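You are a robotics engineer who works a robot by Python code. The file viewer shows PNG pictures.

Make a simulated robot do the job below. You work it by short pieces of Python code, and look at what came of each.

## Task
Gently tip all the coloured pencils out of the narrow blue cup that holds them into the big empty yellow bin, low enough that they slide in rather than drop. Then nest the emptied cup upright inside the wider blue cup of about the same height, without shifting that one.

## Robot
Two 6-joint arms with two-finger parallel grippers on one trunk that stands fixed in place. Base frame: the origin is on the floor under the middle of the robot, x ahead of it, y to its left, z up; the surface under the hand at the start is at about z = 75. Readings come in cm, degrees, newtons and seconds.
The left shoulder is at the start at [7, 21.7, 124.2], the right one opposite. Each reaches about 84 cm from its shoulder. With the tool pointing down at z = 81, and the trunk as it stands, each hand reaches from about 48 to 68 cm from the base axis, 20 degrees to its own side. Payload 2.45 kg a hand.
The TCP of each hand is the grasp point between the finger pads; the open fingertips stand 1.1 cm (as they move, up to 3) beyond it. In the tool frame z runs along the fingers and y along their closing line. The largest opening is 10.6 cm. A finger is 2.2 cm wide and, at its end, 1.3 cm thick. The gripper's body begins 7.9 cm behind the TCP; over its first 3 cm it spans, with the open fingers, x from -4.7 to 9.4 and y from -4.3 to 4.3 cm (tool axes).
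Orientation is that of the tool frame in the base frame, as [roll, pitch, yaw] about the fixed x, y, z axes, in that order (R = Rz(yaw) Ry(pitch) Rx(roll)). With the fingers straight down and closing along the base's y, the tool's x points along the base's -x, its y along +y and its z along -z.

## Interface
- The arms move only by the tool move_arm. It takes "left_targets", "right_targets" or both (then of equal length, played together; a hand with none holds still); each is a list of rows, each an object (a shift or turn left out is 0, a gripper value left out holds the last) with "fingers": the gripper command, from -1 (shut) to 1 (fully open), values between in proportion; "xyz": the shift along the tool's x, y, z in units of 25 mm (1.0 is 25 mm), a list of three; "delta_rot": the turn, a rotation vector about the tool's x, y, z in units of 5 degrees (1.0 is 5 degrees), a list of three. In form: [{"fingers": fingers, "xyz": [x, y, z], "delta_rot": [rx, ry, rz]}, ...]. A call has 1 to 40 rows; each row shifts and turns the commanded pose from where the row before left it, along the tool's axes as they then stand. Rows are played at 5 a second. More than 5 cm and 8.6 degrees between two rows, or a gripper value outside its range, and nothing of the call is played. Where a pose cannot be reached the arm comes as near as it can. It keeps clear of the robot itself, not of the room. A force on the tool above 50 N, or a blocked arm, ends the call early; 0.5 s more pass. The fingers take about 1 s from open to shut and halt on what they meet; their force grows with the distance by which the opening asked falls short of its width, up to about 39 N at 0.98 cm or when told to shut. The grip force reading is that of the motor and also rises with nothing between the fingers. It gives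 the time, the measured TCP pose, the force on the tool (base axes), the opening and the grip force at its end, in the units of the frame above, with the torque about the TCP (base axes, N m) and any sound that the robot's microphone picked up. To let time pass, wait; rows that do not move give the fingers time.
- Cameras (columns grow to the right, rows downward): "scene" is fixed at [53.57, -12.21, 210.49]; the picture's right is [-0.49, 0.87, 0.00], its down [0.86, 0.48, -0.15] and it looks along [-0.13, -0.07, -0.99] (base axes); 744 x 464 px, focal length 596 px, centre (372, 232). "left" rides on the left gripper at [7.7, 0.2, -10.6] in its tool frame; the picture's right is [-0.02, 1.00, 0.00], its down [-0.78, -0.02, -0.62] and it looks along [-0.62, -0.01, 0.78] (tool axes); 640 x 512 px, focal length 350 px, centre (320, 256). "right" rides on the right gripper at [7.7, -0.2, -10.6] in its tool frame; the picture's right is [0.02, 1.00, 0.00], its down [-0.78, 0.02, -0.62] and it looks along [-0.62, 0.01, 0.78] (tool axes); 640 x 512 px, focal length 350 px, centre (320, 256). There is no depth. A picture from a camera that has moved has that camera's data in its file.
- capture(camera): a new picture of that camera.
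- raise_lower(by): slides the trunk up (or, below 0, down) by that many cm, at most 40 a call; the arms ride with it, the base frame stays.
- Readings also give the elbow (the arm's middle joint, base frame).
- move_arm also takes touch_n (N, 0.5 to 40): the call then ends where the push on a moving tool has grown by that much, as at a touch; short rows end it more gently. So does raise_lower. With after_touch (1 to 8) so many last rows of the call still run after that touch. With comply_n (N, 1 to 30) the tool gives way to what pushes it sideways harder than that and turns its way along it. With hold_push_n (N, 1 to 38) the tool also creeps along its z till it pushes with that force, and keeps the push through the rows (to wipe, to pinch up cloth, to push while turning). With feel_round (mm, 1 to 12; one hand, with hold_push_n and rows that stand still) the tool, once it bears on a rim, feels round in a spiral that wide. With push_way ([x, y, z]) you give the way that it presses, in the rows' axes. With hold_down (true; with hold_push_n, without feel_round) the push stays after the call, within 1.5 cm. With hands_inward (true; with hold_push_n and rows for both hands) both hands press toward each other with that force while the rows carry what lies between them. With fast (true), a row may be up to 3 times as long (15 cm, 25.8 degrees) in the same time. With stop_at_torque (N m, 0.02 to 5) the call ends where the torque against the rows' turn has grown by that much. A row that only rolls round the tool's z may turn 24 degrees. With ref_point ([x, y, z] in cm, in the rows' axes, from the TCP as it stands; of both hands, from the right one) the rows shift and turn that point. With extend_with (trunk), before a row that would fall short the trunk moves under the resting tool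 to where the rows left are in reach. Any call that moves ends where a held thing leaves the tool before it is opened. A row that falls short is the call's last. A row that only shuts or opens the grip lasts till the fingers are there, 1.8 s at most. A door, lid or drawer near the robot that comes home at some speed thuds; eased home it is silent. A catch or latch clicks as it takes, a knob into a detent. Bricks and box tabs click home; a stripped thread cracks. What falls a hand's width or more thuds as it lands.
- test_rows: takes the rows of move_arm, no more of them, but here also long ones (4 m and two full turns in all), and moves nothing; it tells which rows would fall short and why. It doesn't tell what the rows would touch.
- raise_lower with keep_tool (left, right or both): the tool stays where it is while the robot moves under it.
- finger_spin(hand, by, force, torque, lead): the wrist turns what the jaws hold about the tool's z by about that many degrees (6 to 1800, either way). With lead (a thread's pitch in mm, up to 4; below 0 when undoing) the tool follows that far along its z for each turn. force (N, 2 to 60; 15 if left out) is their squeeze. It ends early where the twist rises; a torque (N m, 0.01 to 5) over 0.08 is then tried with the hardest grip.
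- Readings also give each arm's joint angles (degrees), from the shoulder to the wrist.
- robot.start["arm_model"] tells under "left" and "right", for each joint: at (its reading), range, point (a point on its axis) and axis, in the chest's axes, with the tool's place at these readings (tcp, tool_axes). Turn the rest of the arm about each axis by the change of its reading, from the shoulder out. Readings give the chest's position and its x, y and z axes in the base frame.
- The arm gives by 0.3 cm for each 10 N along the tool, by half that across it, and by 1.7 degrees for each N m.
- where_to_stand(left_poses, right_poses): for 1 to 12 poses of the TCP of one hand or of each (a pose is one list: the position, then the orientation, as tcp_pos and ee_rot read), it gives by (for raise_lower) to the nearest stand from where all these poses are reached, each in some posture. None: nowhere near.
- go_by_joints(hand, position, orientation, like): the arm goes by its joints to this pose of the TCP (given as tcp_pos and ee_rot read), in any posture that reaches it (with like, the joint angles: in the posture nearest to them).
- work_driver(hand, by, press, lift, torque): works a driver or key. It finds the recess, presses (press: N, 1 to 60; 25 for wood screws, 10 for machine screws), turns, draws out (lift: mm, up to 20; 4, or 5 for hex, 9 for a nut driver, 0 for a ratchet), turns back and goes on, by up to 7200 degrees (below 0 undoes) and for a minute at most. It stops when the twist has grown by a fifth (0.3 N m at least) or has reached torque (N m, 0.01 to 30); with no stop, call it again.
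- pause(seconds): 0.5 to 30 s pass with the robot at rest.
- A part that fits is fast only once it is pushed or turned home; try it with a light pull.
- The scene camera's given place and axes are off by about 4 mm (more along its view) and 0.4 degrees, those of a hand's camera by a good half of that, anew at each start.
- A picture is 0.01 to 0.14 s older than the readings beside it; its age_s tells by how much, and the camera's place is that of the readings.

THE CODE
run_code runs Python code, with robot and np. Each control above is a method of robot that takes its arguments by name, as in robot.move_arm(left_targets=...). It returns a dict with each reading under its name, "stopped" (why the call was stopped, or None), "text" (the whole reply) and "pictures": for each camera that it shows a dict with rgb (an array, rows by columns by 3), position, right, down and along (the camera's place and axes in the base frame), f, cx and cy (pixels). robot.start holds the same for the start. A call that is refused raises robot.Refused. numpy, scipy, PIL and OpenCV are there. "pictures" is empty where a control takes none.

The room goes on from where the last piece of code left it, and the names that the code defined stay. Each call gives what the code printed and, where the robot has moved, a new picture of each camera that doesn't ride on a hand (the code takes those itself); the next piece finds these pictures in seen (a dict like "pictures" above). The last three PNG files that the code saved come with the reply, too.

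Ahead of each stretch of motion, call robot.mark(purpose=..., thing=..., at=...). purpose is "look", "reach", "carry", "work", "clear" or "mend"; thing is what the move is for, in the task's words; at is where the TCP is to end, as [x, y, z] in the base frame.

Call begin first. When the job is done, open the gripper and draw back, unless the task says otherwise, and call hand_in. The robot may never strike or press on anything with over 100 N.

Request:
begin()

```text
The code runs in /workdir/runs/start0.
t: 0.0
left_tcp_pos: [40.17, 33.63, 114.49]
left_ee_rot: [-180.0, 0.0, -179.9]
left_wrist_force: [0.4, -0.4, -0.2]
left_moment: [0.0, -0.01, 0.0]
left_finger_gap: 10.6
left_finger_force: 0.1
left_joint angles: [-1.0, 135.3, 0.0, 118.2, 131.3, -69.4, 20.8]
left_elbow: [10.45, 42.63, 145.59]
right_tcp_pos: [34.86, -36.48, 118.74]
right_ee_rot: [179.9, -0.1, -180.0]
right_wrist_force: [0.1, -0.1, -0.1]
right_moment: [-0.03, 0.03, 0.01]
right_finger_gap: 10.57
right_finger_force: 0.0
right_joint angles: [25.4, 100.4, 0.0, 122.3, 112.4, -105.9, 33.1]
right_elbow: [7.67, -50.97, 130.55]
trunk travel left (down, up): [-71.4, 22.6]
chest position: [0.24, -0.01, 124.53]
chest axes: [[1.0, 0.0, -0.0019], [0.0, 1.0, 0.0003], [0.0019, -0.0003, 1.0]]
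at 0 s; pictures: scene
```

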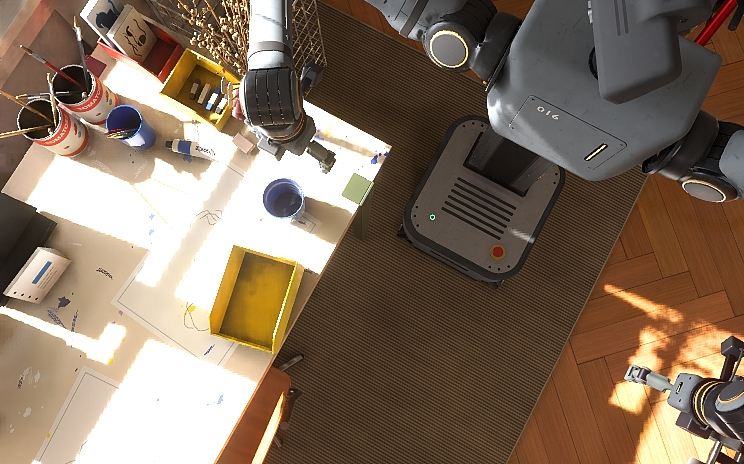

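```python
from PIL import Image
import json
print(robot.start.keys())
print(robot.start['arm_model'])
P={}
for c in ['scene','left','right']:
    r=robot.capture(camera=c)
    P[c]=r['pictures'][c]
    print(c,{k:v for k,v in P[c].items() if k!='rgb'})
im=Image.fromarray(P['scene']['rgb'])
im.crop((0,0,400,380)).resize((1600,1520),Image.LANCZOS).save('s.png')
Image.fromarray(P['right']['rgb']).resize((1280,1024),Image.LANCZOS).save('r.png')
Image.fromarray(P['left']['rgb']).resize((1280,1024),Image.LANCZOS).save('l.png')
```

```text
dict_keys(['stopped', 'text', 't', 'left_tcp_pos', 'left_ee_rot', 'left_wrist_force', 'left_moment', 'left_finger_gap', 'left_finger_force', 'left_joint angles', 'left_elbow', 'right_tcp_pos', 'right_ee_rot', 'right_wrist_force', 'right_moment', 'right_finger_gap', 'right_finger_force', 'right_joint angles', 'right_elbow', 'trunk travel left (down, up)', 'chest position', 'chest axes', 'pictures', 'arm_model'])
{'left': {'at': [-0.98, 135.31, 0.0, 118.21, 131.3, -69.37, 20.8], 'range': [[-66.0, 170.0], [-23.0, 147.0], [0.0, 0.0], [2.0, 144.0], [-164.0, 164.0], [-115.0, 55.0], [-172.0, 172.0]], 'point': [[6.77, 14.8, -0.45], [6.77, 21.7, -0.45], [6.87, 27.98, 5.89], [10.05, 42.64, 20.65], [20.51, 41.04, 18.88], [39.72, 33.75, 11.22], [39.73, 33.75, 5.72]], 'axis': [[0.0, -1.0, 0.0003], [0.9999, 0.0, -0.0153], [0.0, 0.0, 0.0], [-0.0108, 0.7107, -0.7034], [-0.8759, 0.3326, 0.3494], [-0.3552, -0.9348, -0.0007], [-0.0031, 0.0004, 1.0]], 'slides': [False, False, False, False, False, False, False], 'tcp': [39.78, 33.74, -10.48], 'tool_axes': [[-1.0, 0.0002, -0.0031], [0.0002, 1.0, -0.0004], [0.0031, -0.0004, -1.0]]}, 'right': {'at': [25.35, 100.38, 0.0, 122.32, 112.36, -105.92, 33.15], 'range': [[-66.0, 170.0], [-23.0, 147.0], [0.0, 0.0], [2.0, 144.0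], [-164.0, 164.0], [-115.0, 55.0], [-172.0, 172.0]], 'point': [[6.77, -14.73, -0.44], [6.77, -21.63, -0.44], [6.08, -30.41, 1.02], [7.14, -50.9, 5.68], [16.67, -47.94, 9.62], [34.3, -36.4, 15.67], [34.32, -36.41, 10.17]], 'axis': [[0.0, -1.0, 0.0003], [-0.9029, -0.0001, -0.4298], [0.0, 0.0, 0.0], [-0.4228, 0.1804, 0.8881], [0.8044, 0.526, 0.2761], [0.5468, -0.8373, 0.002], [0.0027, -0.0006, -1.0]], 'slides': [False, False, False, False, False, False, False], 'tcp': [34.36, -36.42, -6.03], 'tool_axes': [[-1.0, 0.0, -0.0027], [0.0, 1.0, -0.0006], [0.0027, -0.0006, -1.0]]}}
scene {'position': array([ 53.57, -12.21, 210.49]), 'right': array([-0.4867,  0.8736,  0.    ]), 'down': array([ 0.8639,  0.4813, -0.1486]), 'along': array([-0.1298, -0.0723, -0.9889]), 'f': 595.8, 'cx': 372.0, 'cy': 232.0, 'age_s': 0.07}
left {'position': array([ 32.46,  33.74, 124.87]), 'right': array([2.050e-02, 9.998e-01, 3.000e-04]), 'down': array([ 0.7841, -0.0163,  0.6204]), 'along': array([ 0.6203, -0.0125, -0.7843]), 'f': 350.3, 'cx': 320.0, 'cy': 256.0, 'age_s': 0.015}
right {'position': array([ 27.12, -36.81, 129.72]), 'right': array([-0.0224,  0.9998, -0.001 ]), 'down': array([0.784 , 0.0182, 0.6204]), 'along': array([ 0.6203,  0.0131, -0.7842]), 'f': 350.3, 'cx': 320.0, 'cy': 256.0, 'age_s': 0.023}
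at 0 s; pictures: s.png, r.png, l.png
```

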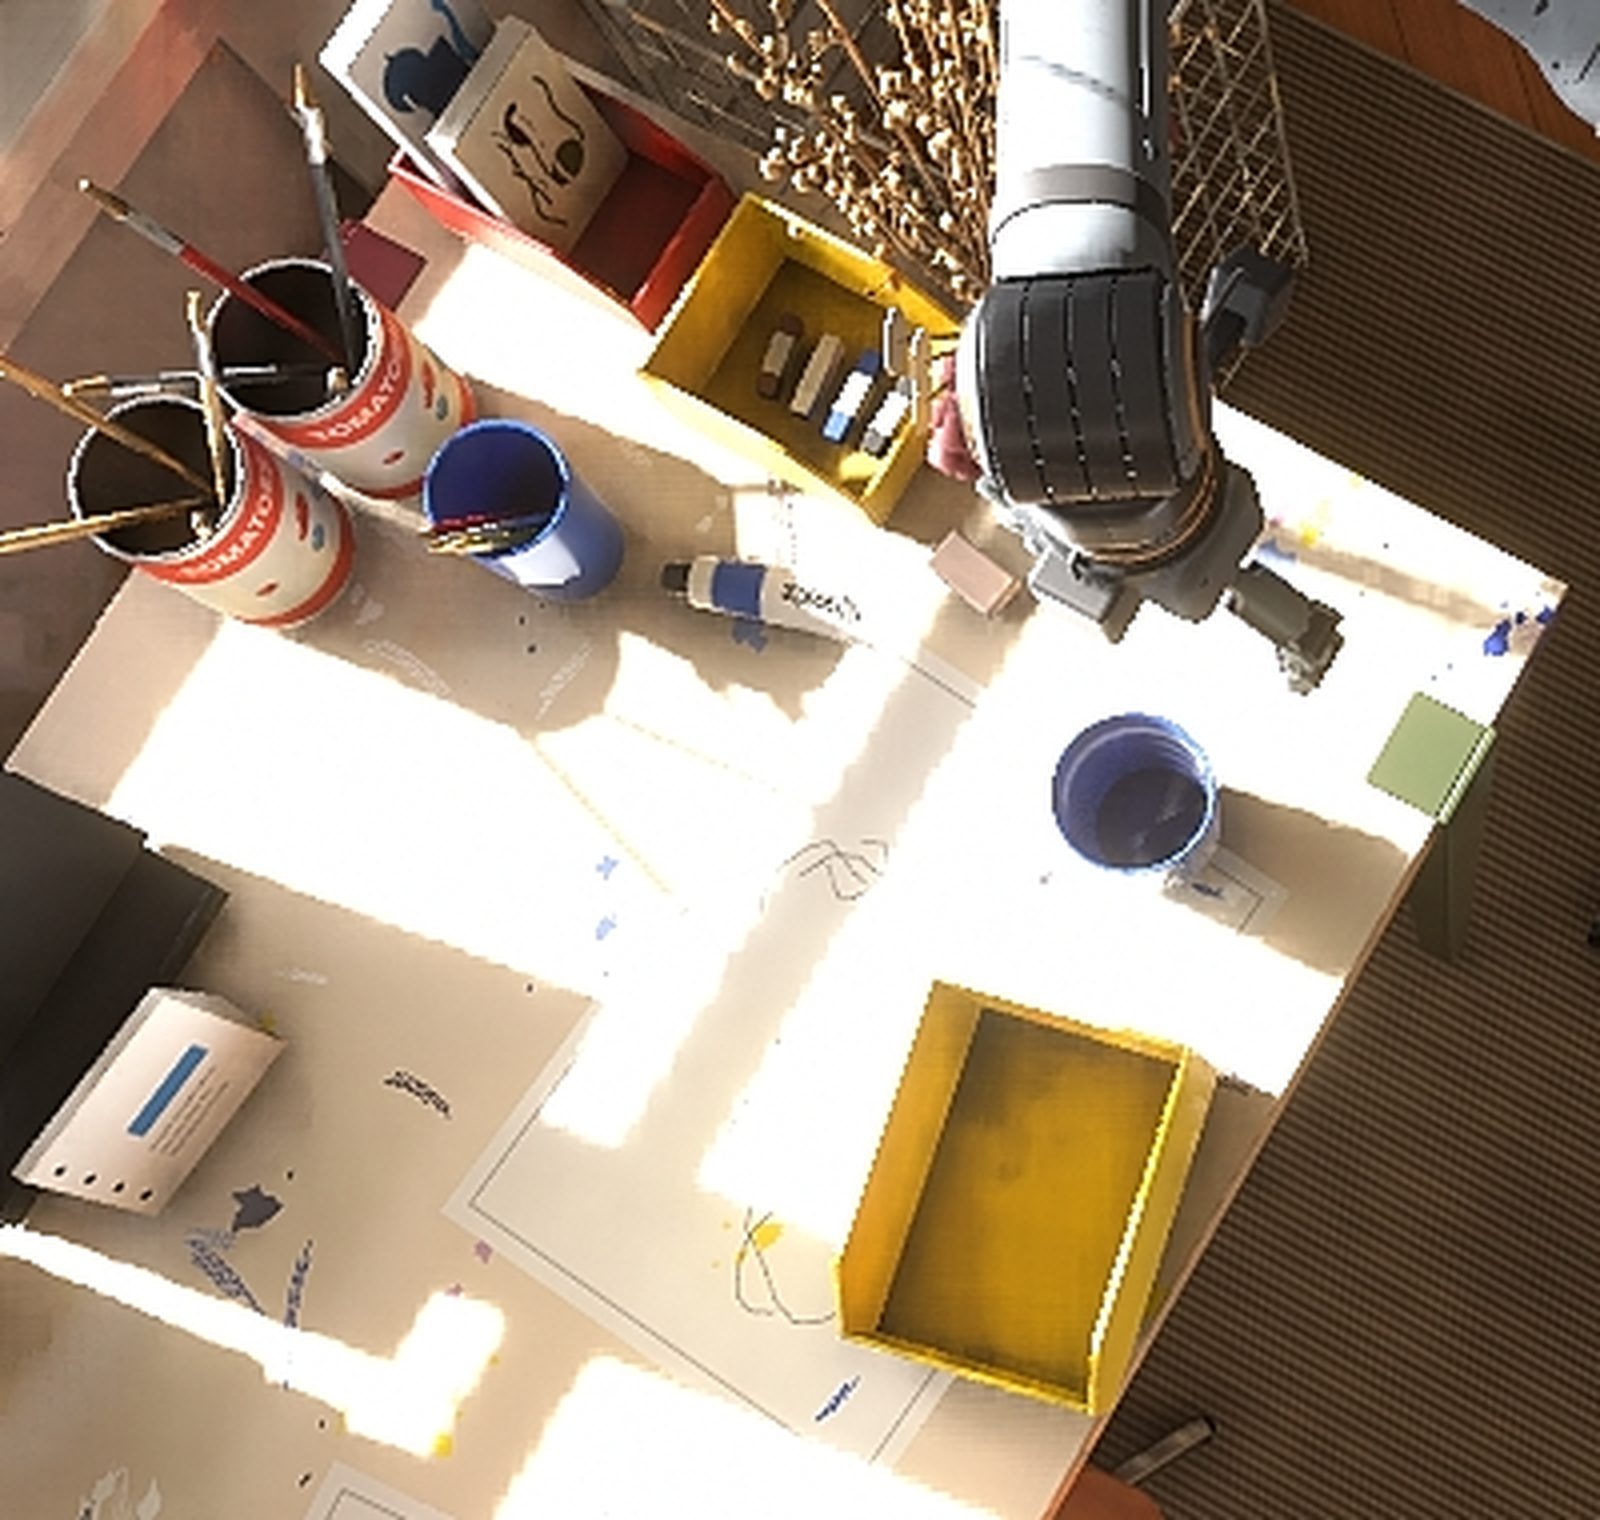

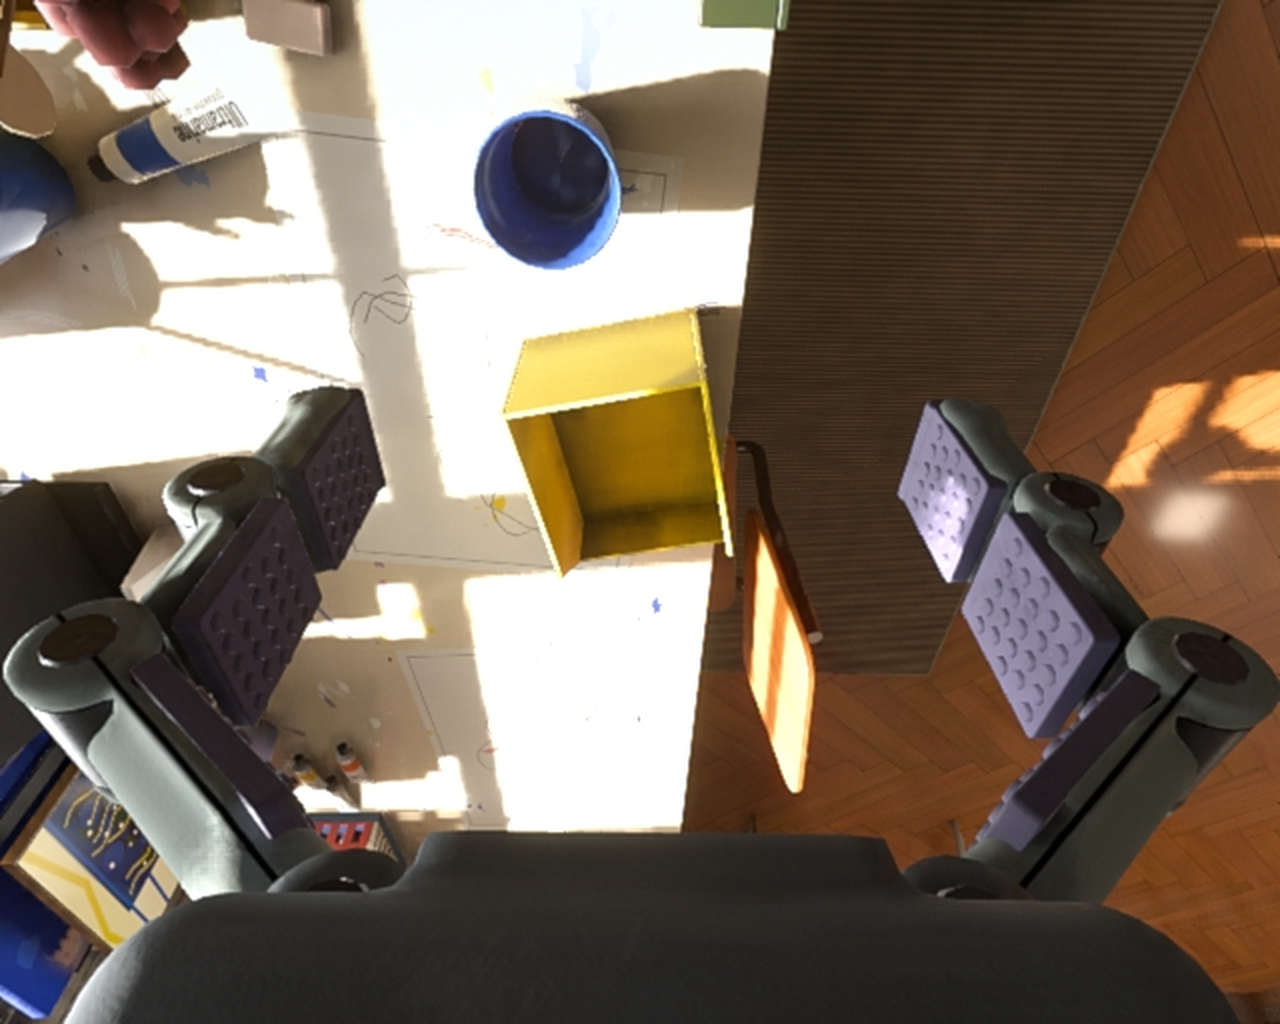

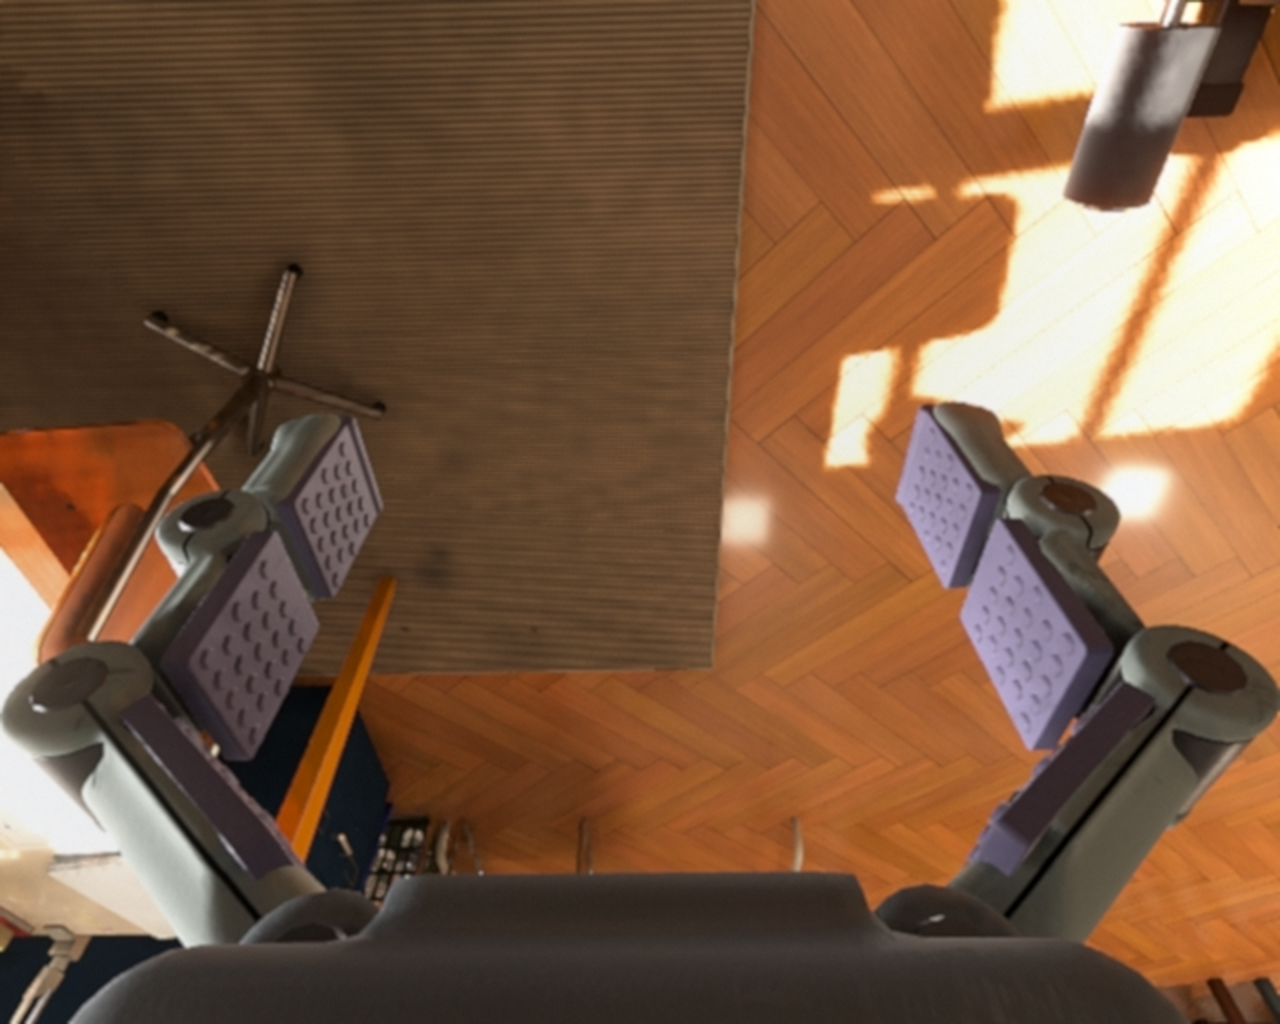

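```python
def ray(p,u,v):
    d=p['along']+p['right']*(u-p['cx'])/p['f']+p['down']*(v-p['cy'])/p['f']
    return np.array(p['position'],float),d/np.linalg.norm(d)
def onz(p,u,v,z):
    o,d=ray(p,u,v); return o+d*(z-o[2])/d[2]
def proj(p,X):
    X=np.asarray(X,float)-p['position']
    z=X@p['along']
    return np.stack([p['cx']+p['f']*(X@p['right'])/z,p['cy']+p['f']*(X@p['down'])/z],-1)
def tri(*obs):
    A=np.zeros((3,3));b=np.zeros(3)
    rs=[ray(*o) for o in obs]
    for o,d in rs:
        M=np.eye(3)-np.outer(d,d);A+=M;b+=M@o
    X=np.linalg.solve(A,b)
    return X,[round(float(np.linalg.norm((np.eye(3)-np.outer(d,d))@(X-o))),2) for o,d in rs]
from PIL import ImageDraw
def crop(p,box,s,name,grid=10,gamma=1.0,marks=None):
    a=p['rgb'].astype(float)/255
    a=(a**gamma*255).astype(np.uint8)
    im=Image.fromarray(a).crop(box).resize(((box[2]-box[0])*s,(box[3]-box[1])*s),Image.BICUBIC)
    d=ImageDraw.Draw(im)
    if grid:
        for u in range((box[0]+grid-1)//grid*grid,box[2],grid):
            x=(u-box[0])*s; d.line([x,0,x,8],fill=(0,255,0)); d.text((x+2,8),str(u),fill=(0,255,0))
        for v in range((box[1]+grid-1)//grid*grid,box[3],grid):
            y=(v-box[1])*s; d.line([0,y,8,y],fill=(0,255,0)); d.text((10,y-4),str(v),fill=(0,255,0))
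    if marks is not None:
        for m in marks:
            for u,v in np.atleast_2d(m):
                x=(u-box[0])*s;y=(v-box[1])*s
                d.ellipse([x-1.5,y-1.5,x+1.5,y+1.5],fill=(255,0,255))
    im.save(name)
crop(P['scene'],(80,80,180,170),12,'a.png',gamma=0.7)
crop(P['scene'],(190,160,340,370),6,'b.png')
crop(P['right'],(220,30,400,310),5,'c.png')
```

```text
at 0 s; pictures: a.png, b.png, c.png
```

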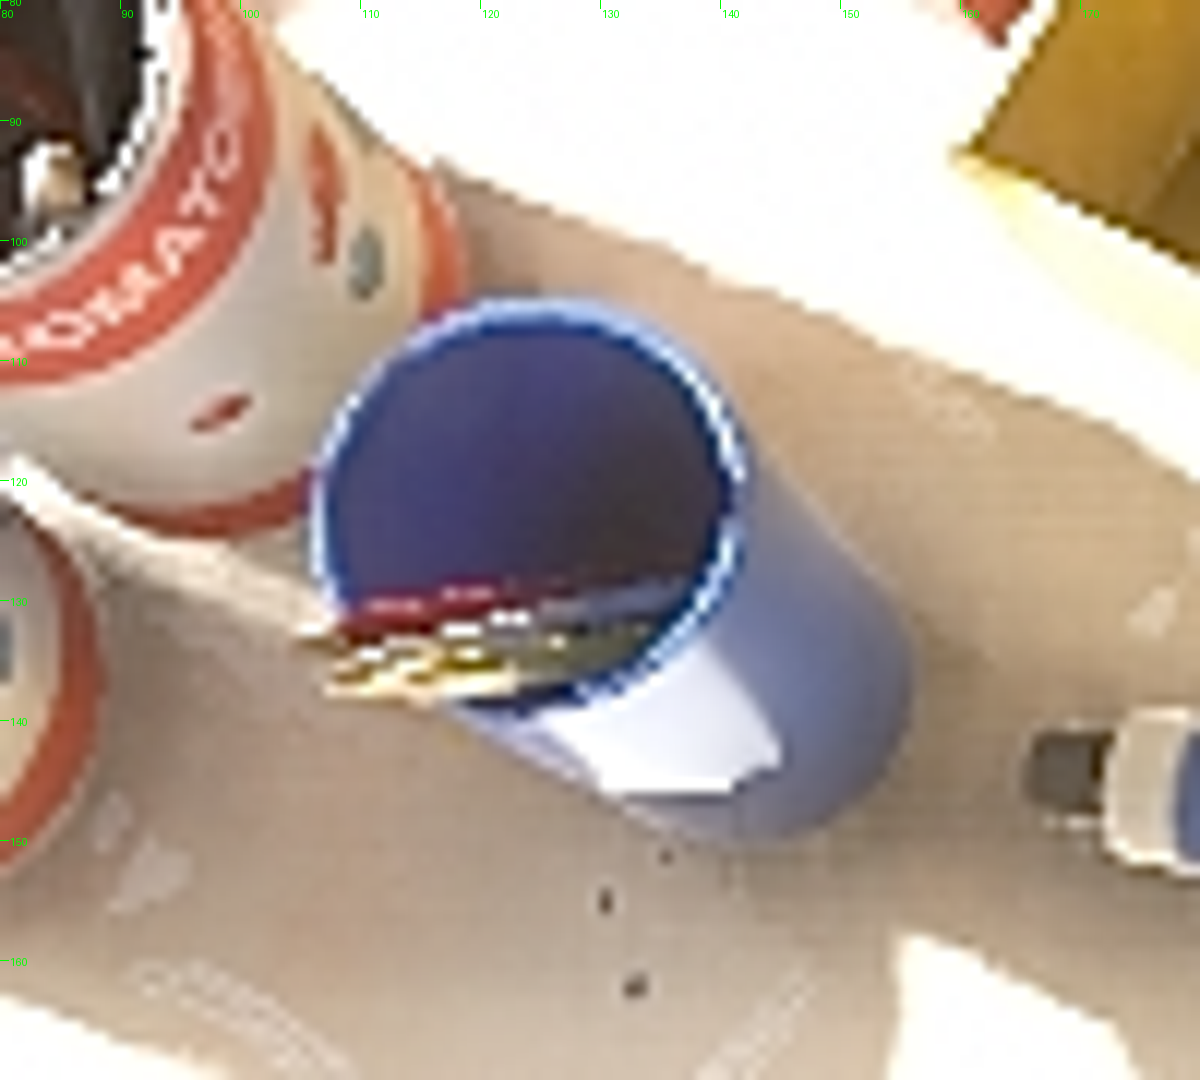

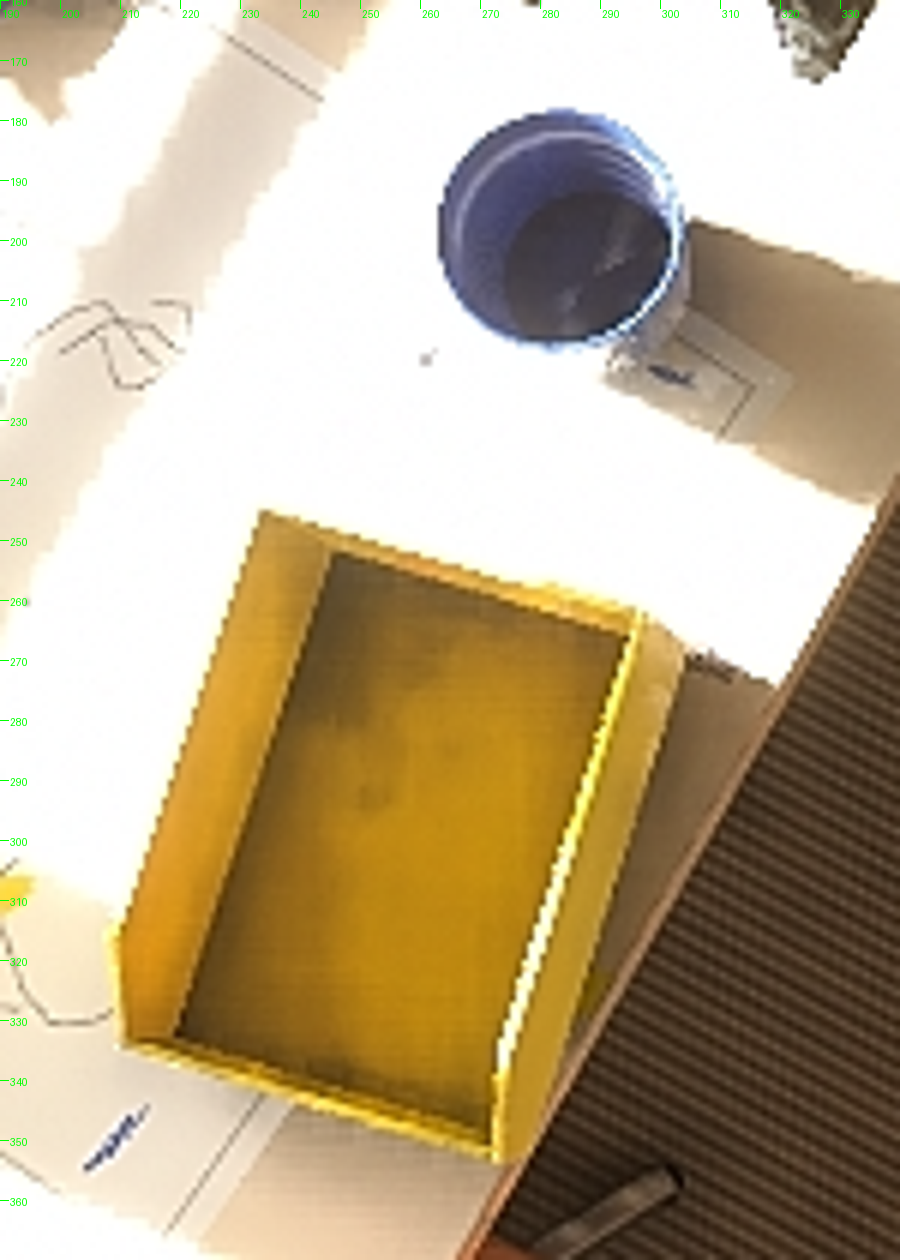

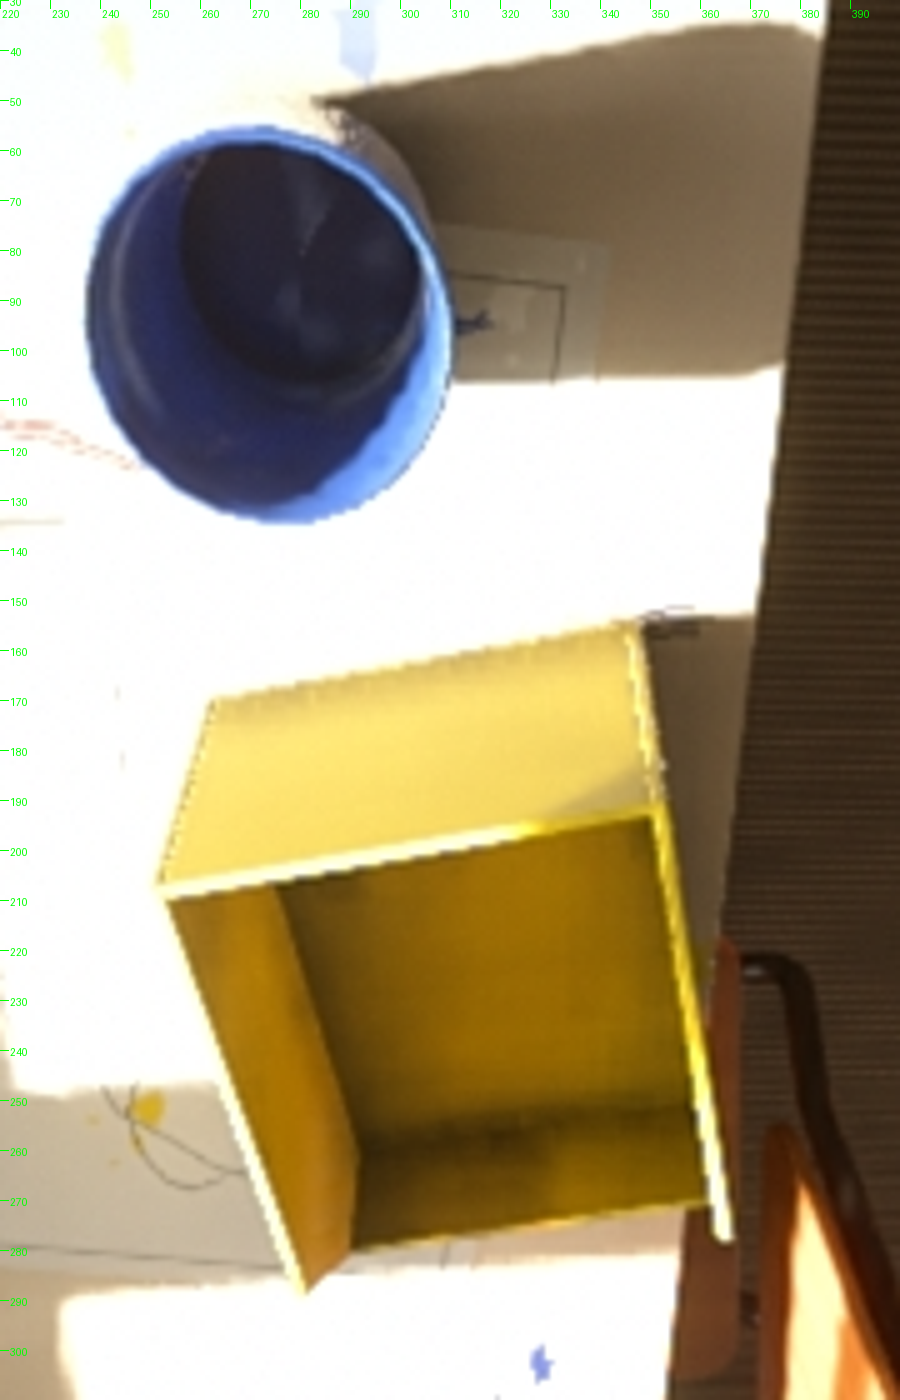

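```python
S=P['scene'];R0=P['right']
np.set_printoptions(precision=2,suppress=True)
pts={'bin top near -y':((233.3,245),(251.3,207.5)),
'bin top near +y':((296.5,261.5),(352.5,190.5)),
'bin top far -y':((208.5,314.5),(280.5,289)),
'bin top far +y':((273.5,338.5),(365.5,278)),
'bin lip -y':((209.5,334),(289,280.5)),
'bin bottom near +y':((304,268.5),(347.5,154)),
'bin floor far -y':((219,332.5),(292,260)),
'wide rim':((283.5,198.3),(273.8,94.8)),
'scribble':((210,213),(191,149.5)),
'tubecap':((166,144),(46.5,84.5)),
'green':((342,194.5),(350,13)),
}
for k,(a,b) in pts.items(): print(k,*tri((S,*a),(R0,*b)))
for k,uv,z in [('narrow bottom',(142,136),75),('narrow rim',(124,122.3),85),('narrow rim',(124,122.3),86),('lip +y',(273.3,353.7),80),('tube end',(213,150),76),('can1 bottom',(98,104),75),('can1 top',(73,84),87),('can2 bottom',(68,136),75),('can2 top',(39,119),87),('table corner',(392,146),75),('table edge',(260,380),75),('small bin',(160,93),82),('small bin',(217,126),82),('eraser',(243,143),76),('calendar',(70,260),80),('calendar',(40,302),80),('black',(56,224),75)]:
    print(k,onz(S,*uv,z))
crop(R0,(0,0,200,200),6,'a.png')
crop(S,(130,0,340,180),6,'b.png')
```

```text
bin top near -y [ 53.89 -46.17  84.48] [0.28, 0.28]
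bin top near +y [ 50.31 -31.97  85.66] [0.2, 0.2]
bin top far -y [ 68.77 -42.54  86.29] [0.13, 0.13]
bin top far +y [ 66.49 -28.29  85.69] [0.01, 0.01]
bin lip -y [ 73.08 -41.77  79.42] [0.07, 0.07]
bin bottom near +y [ 50.53 -31.81  72.08] [0.18, 0.18]
bin floor far -y [ 72.63 -41.46  73.61] [0.16, 0.16]
wide rim [ 39.38 -42.76  79.77] [0.02, 0.02]
scribble [ 50.05 -57.9   72.55] [0.11, 0.11]
tubecap [ 40.51 -75.8   74.  ] [0.79, 0.79]
green [ 30.81 -32.84  71.72] [0.19, 0.19]
narrow bottom [ 42.18 -80.6   75.  ]
narrow rim [ 42.31 -80.67  85.  ]
narrow rim [ 42.4  -80.12  86.  ]
lip +y [ 69.87 -27.41  80.  ]
tube end [ 37.07 -63.83  76.  ]
can1 bottom [ 40.61 -93.97  75.  ]
can1 top [ 40.58 -93.97  87.  ]
can2 bottom [ 50.67 -95.84  75.  ]
can2 top [ 50.79 -96.    87.  ]
table corner [ 15.64 -27.96  75.  ]
table edge [ 76.85 -27.66  75.  ]
small bin [ 32.27 -78.92  82.  ]
small bin [ 32.63 -63.63  82.  ]
eraser [ 32.22 -58.59  76.  ]
calendar [ 74.21 -76.74  80.  ]
calendar [ 85.07 -77.37  80.  ]
black [ 69.6  -86.63  75.  ]
at 0 s; pictures: a.png, b.png
```

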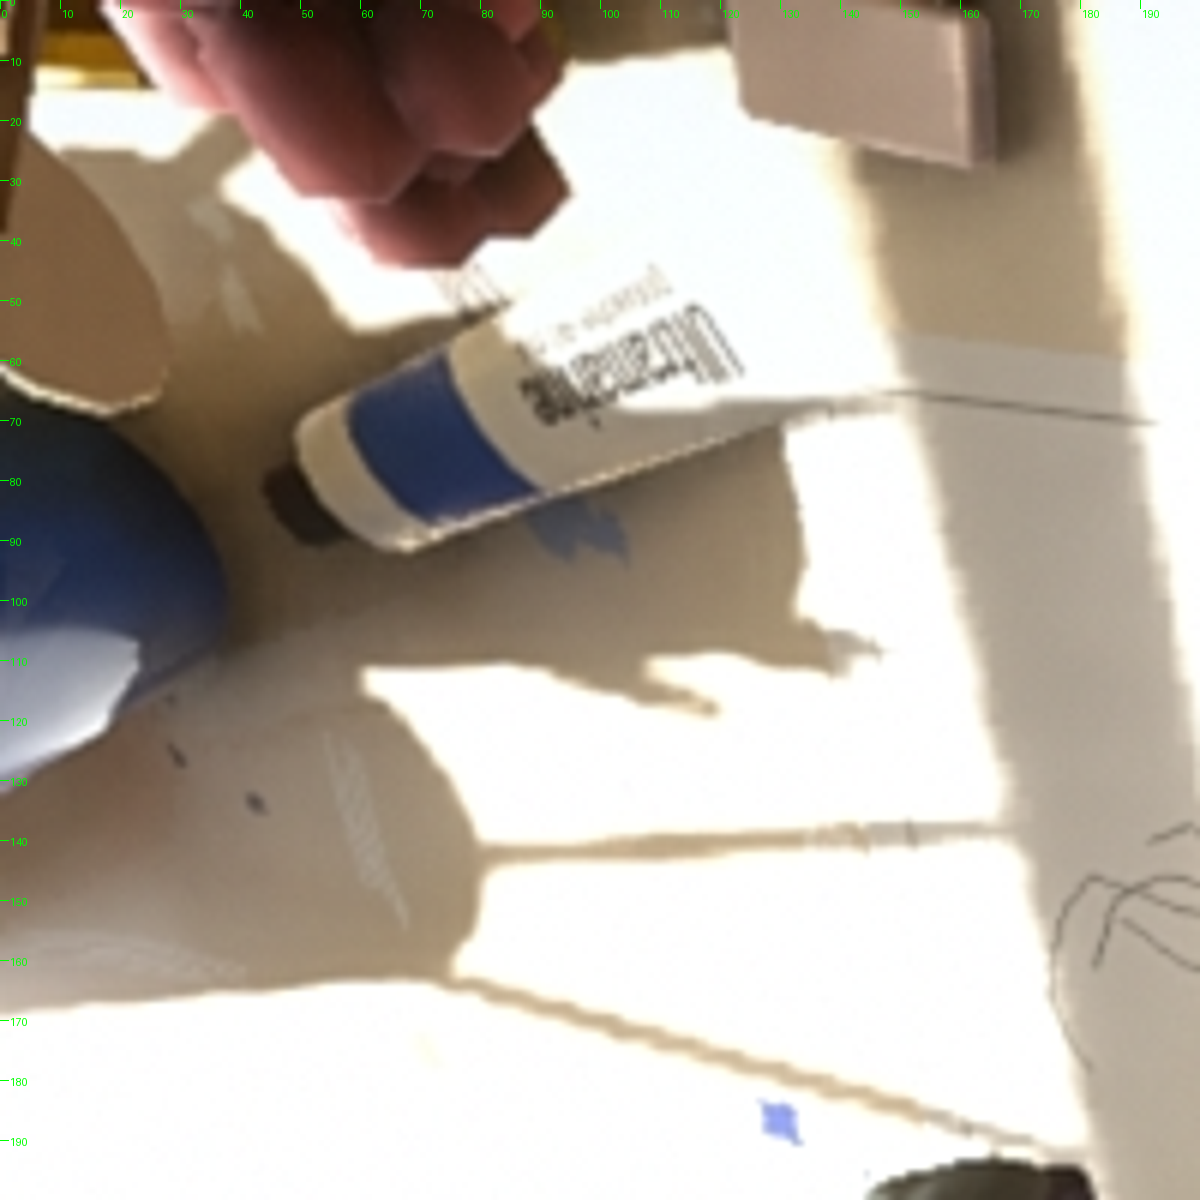

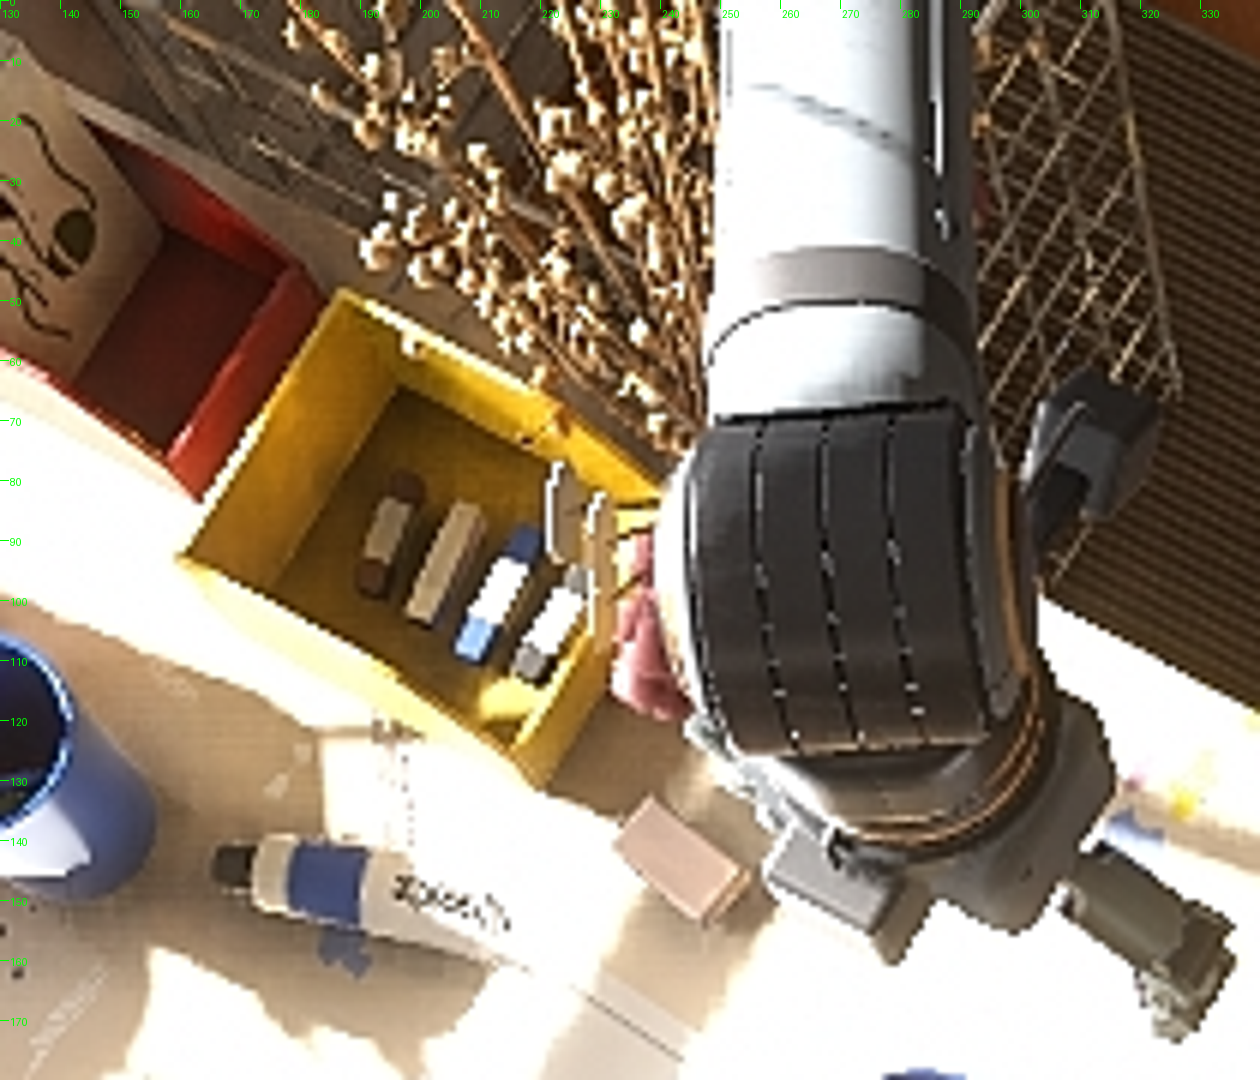

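```python
from scipy.spatial.transform import Rotation as Rot, Slerp
from scipy.optimize import least_squares
AM=robot.start['arm_model']['right']
at=np.array(AM['at']);PT=np.array(AM['point']);AX=np.array(AM['axis']);RG=np.array(AM['range'])
CH0=np.array(robot.start['chest position']);CA=np.array(robot.start['chest axes']).T
def fk(q,ch=CH0):
    R=np.eye(3);t=np.zeros(3);pts=[]
    for i in range(7):
        pts.append(R@PT[i]+t)
        if i==2: continue
        Ri=Rot.from_rotvec(AX[i]/np.linalg.norm(AX[i])*np.radians(q[i]-at[i])).as_matrix()
        t=R@(PT[i]-Ri@PT[i])+t;R=R@Ri
    p=R@np.array(AM['tcp'])+t;Rt=R@np.array(AM['tool_axes']).T
    return CA@p+ch,CA@Rt,np.array(pts)@CA.T+ch
idx=[0,1,3,4,5,6]
def ik(p,Rm,q0,ch=CH0):
    def f(x):
        q=np.zeros(7);q[idx]=x
        pp,RR,_=fk(q,ch)
        return np.r_[pp-p,20*Rot.from_matrix(RR@Rm.T).as_rotvec()]
    x0=np.clip(np.array(q0,float)[idx],RG[idx,0]+.01,RG[idx,1]-.01)
    s=least_squares(f,x0,bounds=(RG[idx,0],RG[idx,1]))
    q=np.zeros(7);q[idx]=s.x
    return q,np.linalg.norm(s.fun)
print(fk(at))
print('flower',tri((S,238,118),(R0,68,42)), tri((S,233,112),(R0,45,28)))
print('leaf',tri((S,229,105),(R0,18,68)),tri((S,223,94),(R0,18,68)))
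print('eraser',tri((S,247,153),(R0,162,27.5)),tri((S,232.5,142),(R0,124,19)))
print('dots',tri((S,130.5,155),(R0,29.5,125.5)),tri((S,133,162.3),(R0,42.5,133.7)))
print('blue',tri((S,152,217),(R0,130,186.7)))
# pad extents in tool frame
Rt=Rot.from_euler('xyz',robot.start['right_ee_rot'],degrees=True).as_matrix();pt=np.array(robot.start['right_tcp_pos'])
def ony(u,v,y):
    o,d=ray(R0,u,v);o=Rt.T@(o-pt);d=Rt.T@d
    return o+d*(y-o[1])/d[1]
for uv in [(927,404),(898,493),(949,581),(992,487),(1012,515),(962,605),(1030,736),(1094,640)]: print(uv,ony(uv[0]/2,uv[1]/2,5.3))
for uv in [(361,391),(385,481),(335,567),(295,478)]: print(uv,ony(uv[0]/2,uv[1]/2,-5.3))
def onx(u,v,x):
    o,d=ray(R0,u,v);o=Rt.T@(o-pt);d=Rt.T@d
    return o+d*(x-o[0])/d[0]
for uv in [(1072,492),(1122,512),(1212,655),(1278,680),(215,477),(165,495),(78,640),(4,670),(945,893),(322,886)]: print('knuckle',uv,onx(uv[0]/2,uv[1]/2,1.1))
for uv in [(311,62),(323,68),(315,87),(302,69)]: print('cam',Rt.T@(onz(S,*uv,131)-pt))
print(proj(S,pt+Rt@np.array([0,5.9,1.1])),proj(S,R0['position']))
crop(S,(610,320,744,464),8,'a.png',gamma=0.7)
```

```text
(array([ 34.59, -36.43, 118.42]), array([[-1., -0.,  0.],
       [ 0.,  1., -0.],
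       [-0., -0., -1.]]), array([[  7.01, -14.74, 124.07],
       [  7.01, -21.64, 124.07],
       [  6.32, -30.42, 125.53],
       [  7.39, -50.91, 130.18],
       [ 16.93, -47.95, 134.1 ],
       [ 34.57, -36.41, 140.12],
       [ 34.58, -36.42, 134.62]]))
flower (array([ 31.61, -54.63,  99.53]), [0.82, 0.82]) (array([ 30.89, -56.26,  99.06]), [0.83, 0.83])
leaf (array([ 31.88, -54.32, 106.47]), [0.38, 0.38]) (array([ 31.34, -55.47, 106.4 ]), [0.7, 0.7])
eraser (array([ 33.04, -58.52,  71.22]), [0.4, 0.4]) (array([ 32.28, -63.05,  71.74]), [0.66, 0.66])
dots (array([ 46.88, -82.23,  72.82]), [0.71, 0.71]) (array([ 48.13, -80.75,  72.83]), [0.7, 0.7])
blue (array([ 57.34, -69.83,  72.47]), [0.58, 0.58])
(927, 404) [1.16 5.3  0.84]
(898, 493) [-1.    5.3   0.88]
(949, 581) [-0.74  5.3  -2.04]
(992, 487) [ 1.39  5.3  -2.15]
(1012, 515) [ 1.42  5.3  -2.88]
(962, 605) [-0.71  5.3  -2.66]
(1030, 736) [-0.64  5.3  -5.24]
(1094, 640) [ 1.41  5.3  -5.29]
(361, 391) [ 1.42 -5.3   0.42]
(385, 481) [-0.65 -5.3   0.48]
(335, 567) [-0.43 -5.3  -2.3 ]
(295, 478) [ 1.6  -5.3  -2.55]
knuckle (1072, 492) [ 1.1   6.83 -1.84]
knuckle (1122, 512) [ 1.1   7.37 -2.34]
knuckle (1212, 655) [ 1.1   6.95 -5.22]
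knuckle (1278, 680) [ 1.1   7.51 -5.59]
knuckle (215, 477) [ 1.1  -6.97 -1.89]
knuckle (165, 495) [ 1.1  -7.5  -2.38]
knuckle (78, 640) [ 1.1  -7.   -5.29]
knuckle (4, 670) [ 1.1  -7.56 -5.76]
knuckle (945, 893) [ 1.1   2.62 -8.1 ]
knuckle (322, 886) [ 1.1  -3.05 -8.11]
cam [  8.73  -0.83 -12.25]
cam [  8.78   1.1  -12.24]
cam [  5.8    1.51 -12.25]
cam [  7.21  -1.41 -12.25]
[328.74 162.11] [311.66  73.13]
at 0 s; pictures: a.png
```

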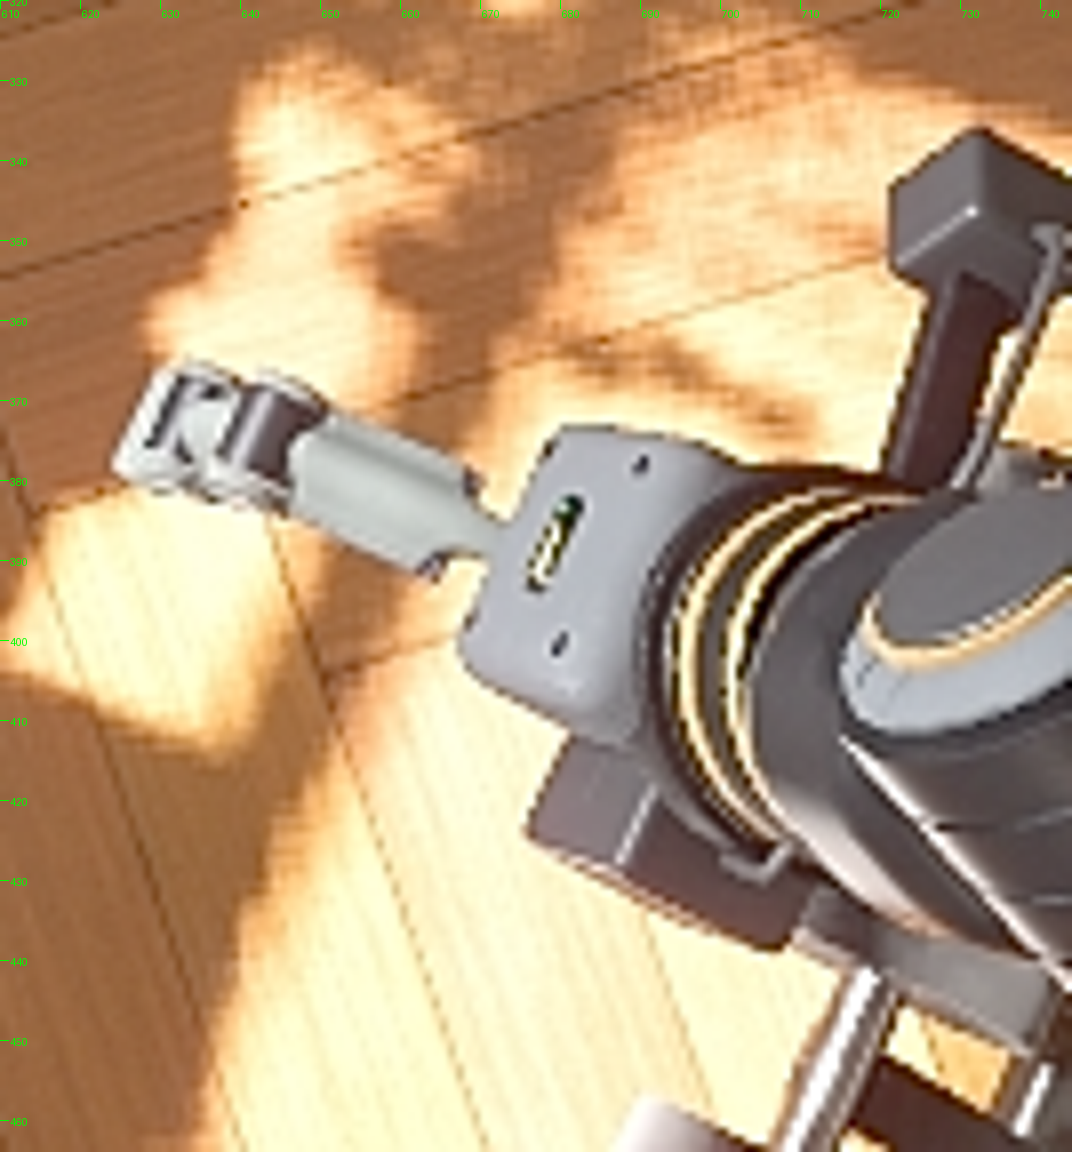

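```python
def side(yaw,beta,up=1):
    y=np.radians(yaw);b=np.radians(beta)
    z=np.array([np.cos(y)*np.cos(b),np.sin(y)*np.cos(b),-np.sin(b)])
    x=up*np.array([np.cos(y)*np.sin(b),np.sin(y)*np.sin(b),np.cos(b)])
    return np.column_stack([x,np.cross(z,x),z])
rng=np.random.default_rng(0)
def allik(p,Rm,ch,n=14):
    out=[]
    for k in range(n):
        q0=at if k==0 else rng.uniform(RG[:,0],RG[:,1])
        q,e=ik(p,Rm,q0,ch)
        if e<0.05 and not any(np.abs(q-o).max()<2 for o in out): out.append(q)
    return out
import time;t0=time.time()
pg=np.array([42.3,-81,83.5])
for yaw in [-110,-90,-70]:
  for dz in [-8,-15,-25]:
    ch=CH0+[0,0,dz]
    for q in allik(pg,side(yaw,0),ch):
        print(yaw,dz,q.round(0),'elbow',fk(q,ch)[2][3].round(0),'wrist',fk(q,ch)[2][5].round(0))
print(time.time()-t0)
for uv in [(178,5),(192,42),(215,55),(240,72),(245,0),(215,0),(325,62),(315,0)]:
    print(uv,[onz(S,*uv,z).round(0) for z in (40,80,95,110)])
```

```text
-110 -25 [ 40.  45.   0.  43. -57. -79. -92.] elbow [ 23. -43.  85.] wrist [ 50. -61.  83.]
-90 -8 [ 25.  40.   0.  34. -65. -58. -66.] elbow [ 19. -41.  97.] wrist [ 42. -59.  83.]
-90 -15 [ 14.  48.   0.  56. -47. -65. -80.] elbow [ 15. -44.  91.] wrist [ 42. -59.  83.]
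-90 -25 [-56. 119.   0.  71.  30. -74. -43.] elbow [ 21. -48. 105.] wrist [ 42. -59.  83.]
-90 -25 [  9.  61.   0.  71. -30. -74. -89.] elbow [ 12. -48.  85.] wrist [ 42. -59.  83.]
-70 -8 [  1.  50.   0.  54. -58. -46. -59.] elbow [ 10. -44.  97.] wrist [ 35. -61.  83.]
-70 -8 [  1.  50.   0.  54. 122.  46. 121.] elbow [ 10. -44.  97.] wrist [ 35. -61.  84.]
-70 -15 [-11.  63.   0.  70. -37. -53. -66.] elbow [  7. -48.  95.] wrist [ 35. -61.  83.]
-70 -15 [-11.  63.   0.  70. 143.  53. 114.] elbow [  7. -48.  95.] wrist [ 35. -61.  84.]
2.9799468517303467
(178, 5) [array([  -1., -111.,   40.]), array([ 12., -88.,  80.]), array([ 16., -79.,  95.]), array([ 21., -70., 110.])]
(192, 42) [array([   7., -101.,   40.]), array([ 18., -80.,  80.]), array([ 22., -72.,  95.]), array([ 26., -64., 110.])]
(215, 55) [array([  7., -93.,  40.]), array([ 18., -74.,  80.]), array([ 22., -67.,  95.]), array([ 26., -60., 110.])]
(240, 72) [array([  8., -83.,  40.]), array([ 19., -67.,  80.]), array([ 23., -60.,  95.]), array([ 27., -54., 110.])]
(245, 0) [array([-13., -94.,  40.]), array([  3., -75.,  80.]), array([  9., -68.,  95.]), array([ 14., -60., 110.])]
(215, 0) [array([  -8., -102.,   40.]), array([  6., -81.,  80.]), array([ 12., -73.,  95.]), array([ 17., -65., 110.])]
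(325, 62) [array([ -7., -62.,  40.]), array([  7., -51.,  80.]), array([ 12., -46.,  95.]), array([ 18., -42., 110.])]
(315, 0) [array([-23., -75.,  40.]), array([ -5., -60.,  80.]), array([  2., -55.,  95.]), array([  8., -49., 110.])]
at 0 s; pictures: none, as the robot has not moved
```

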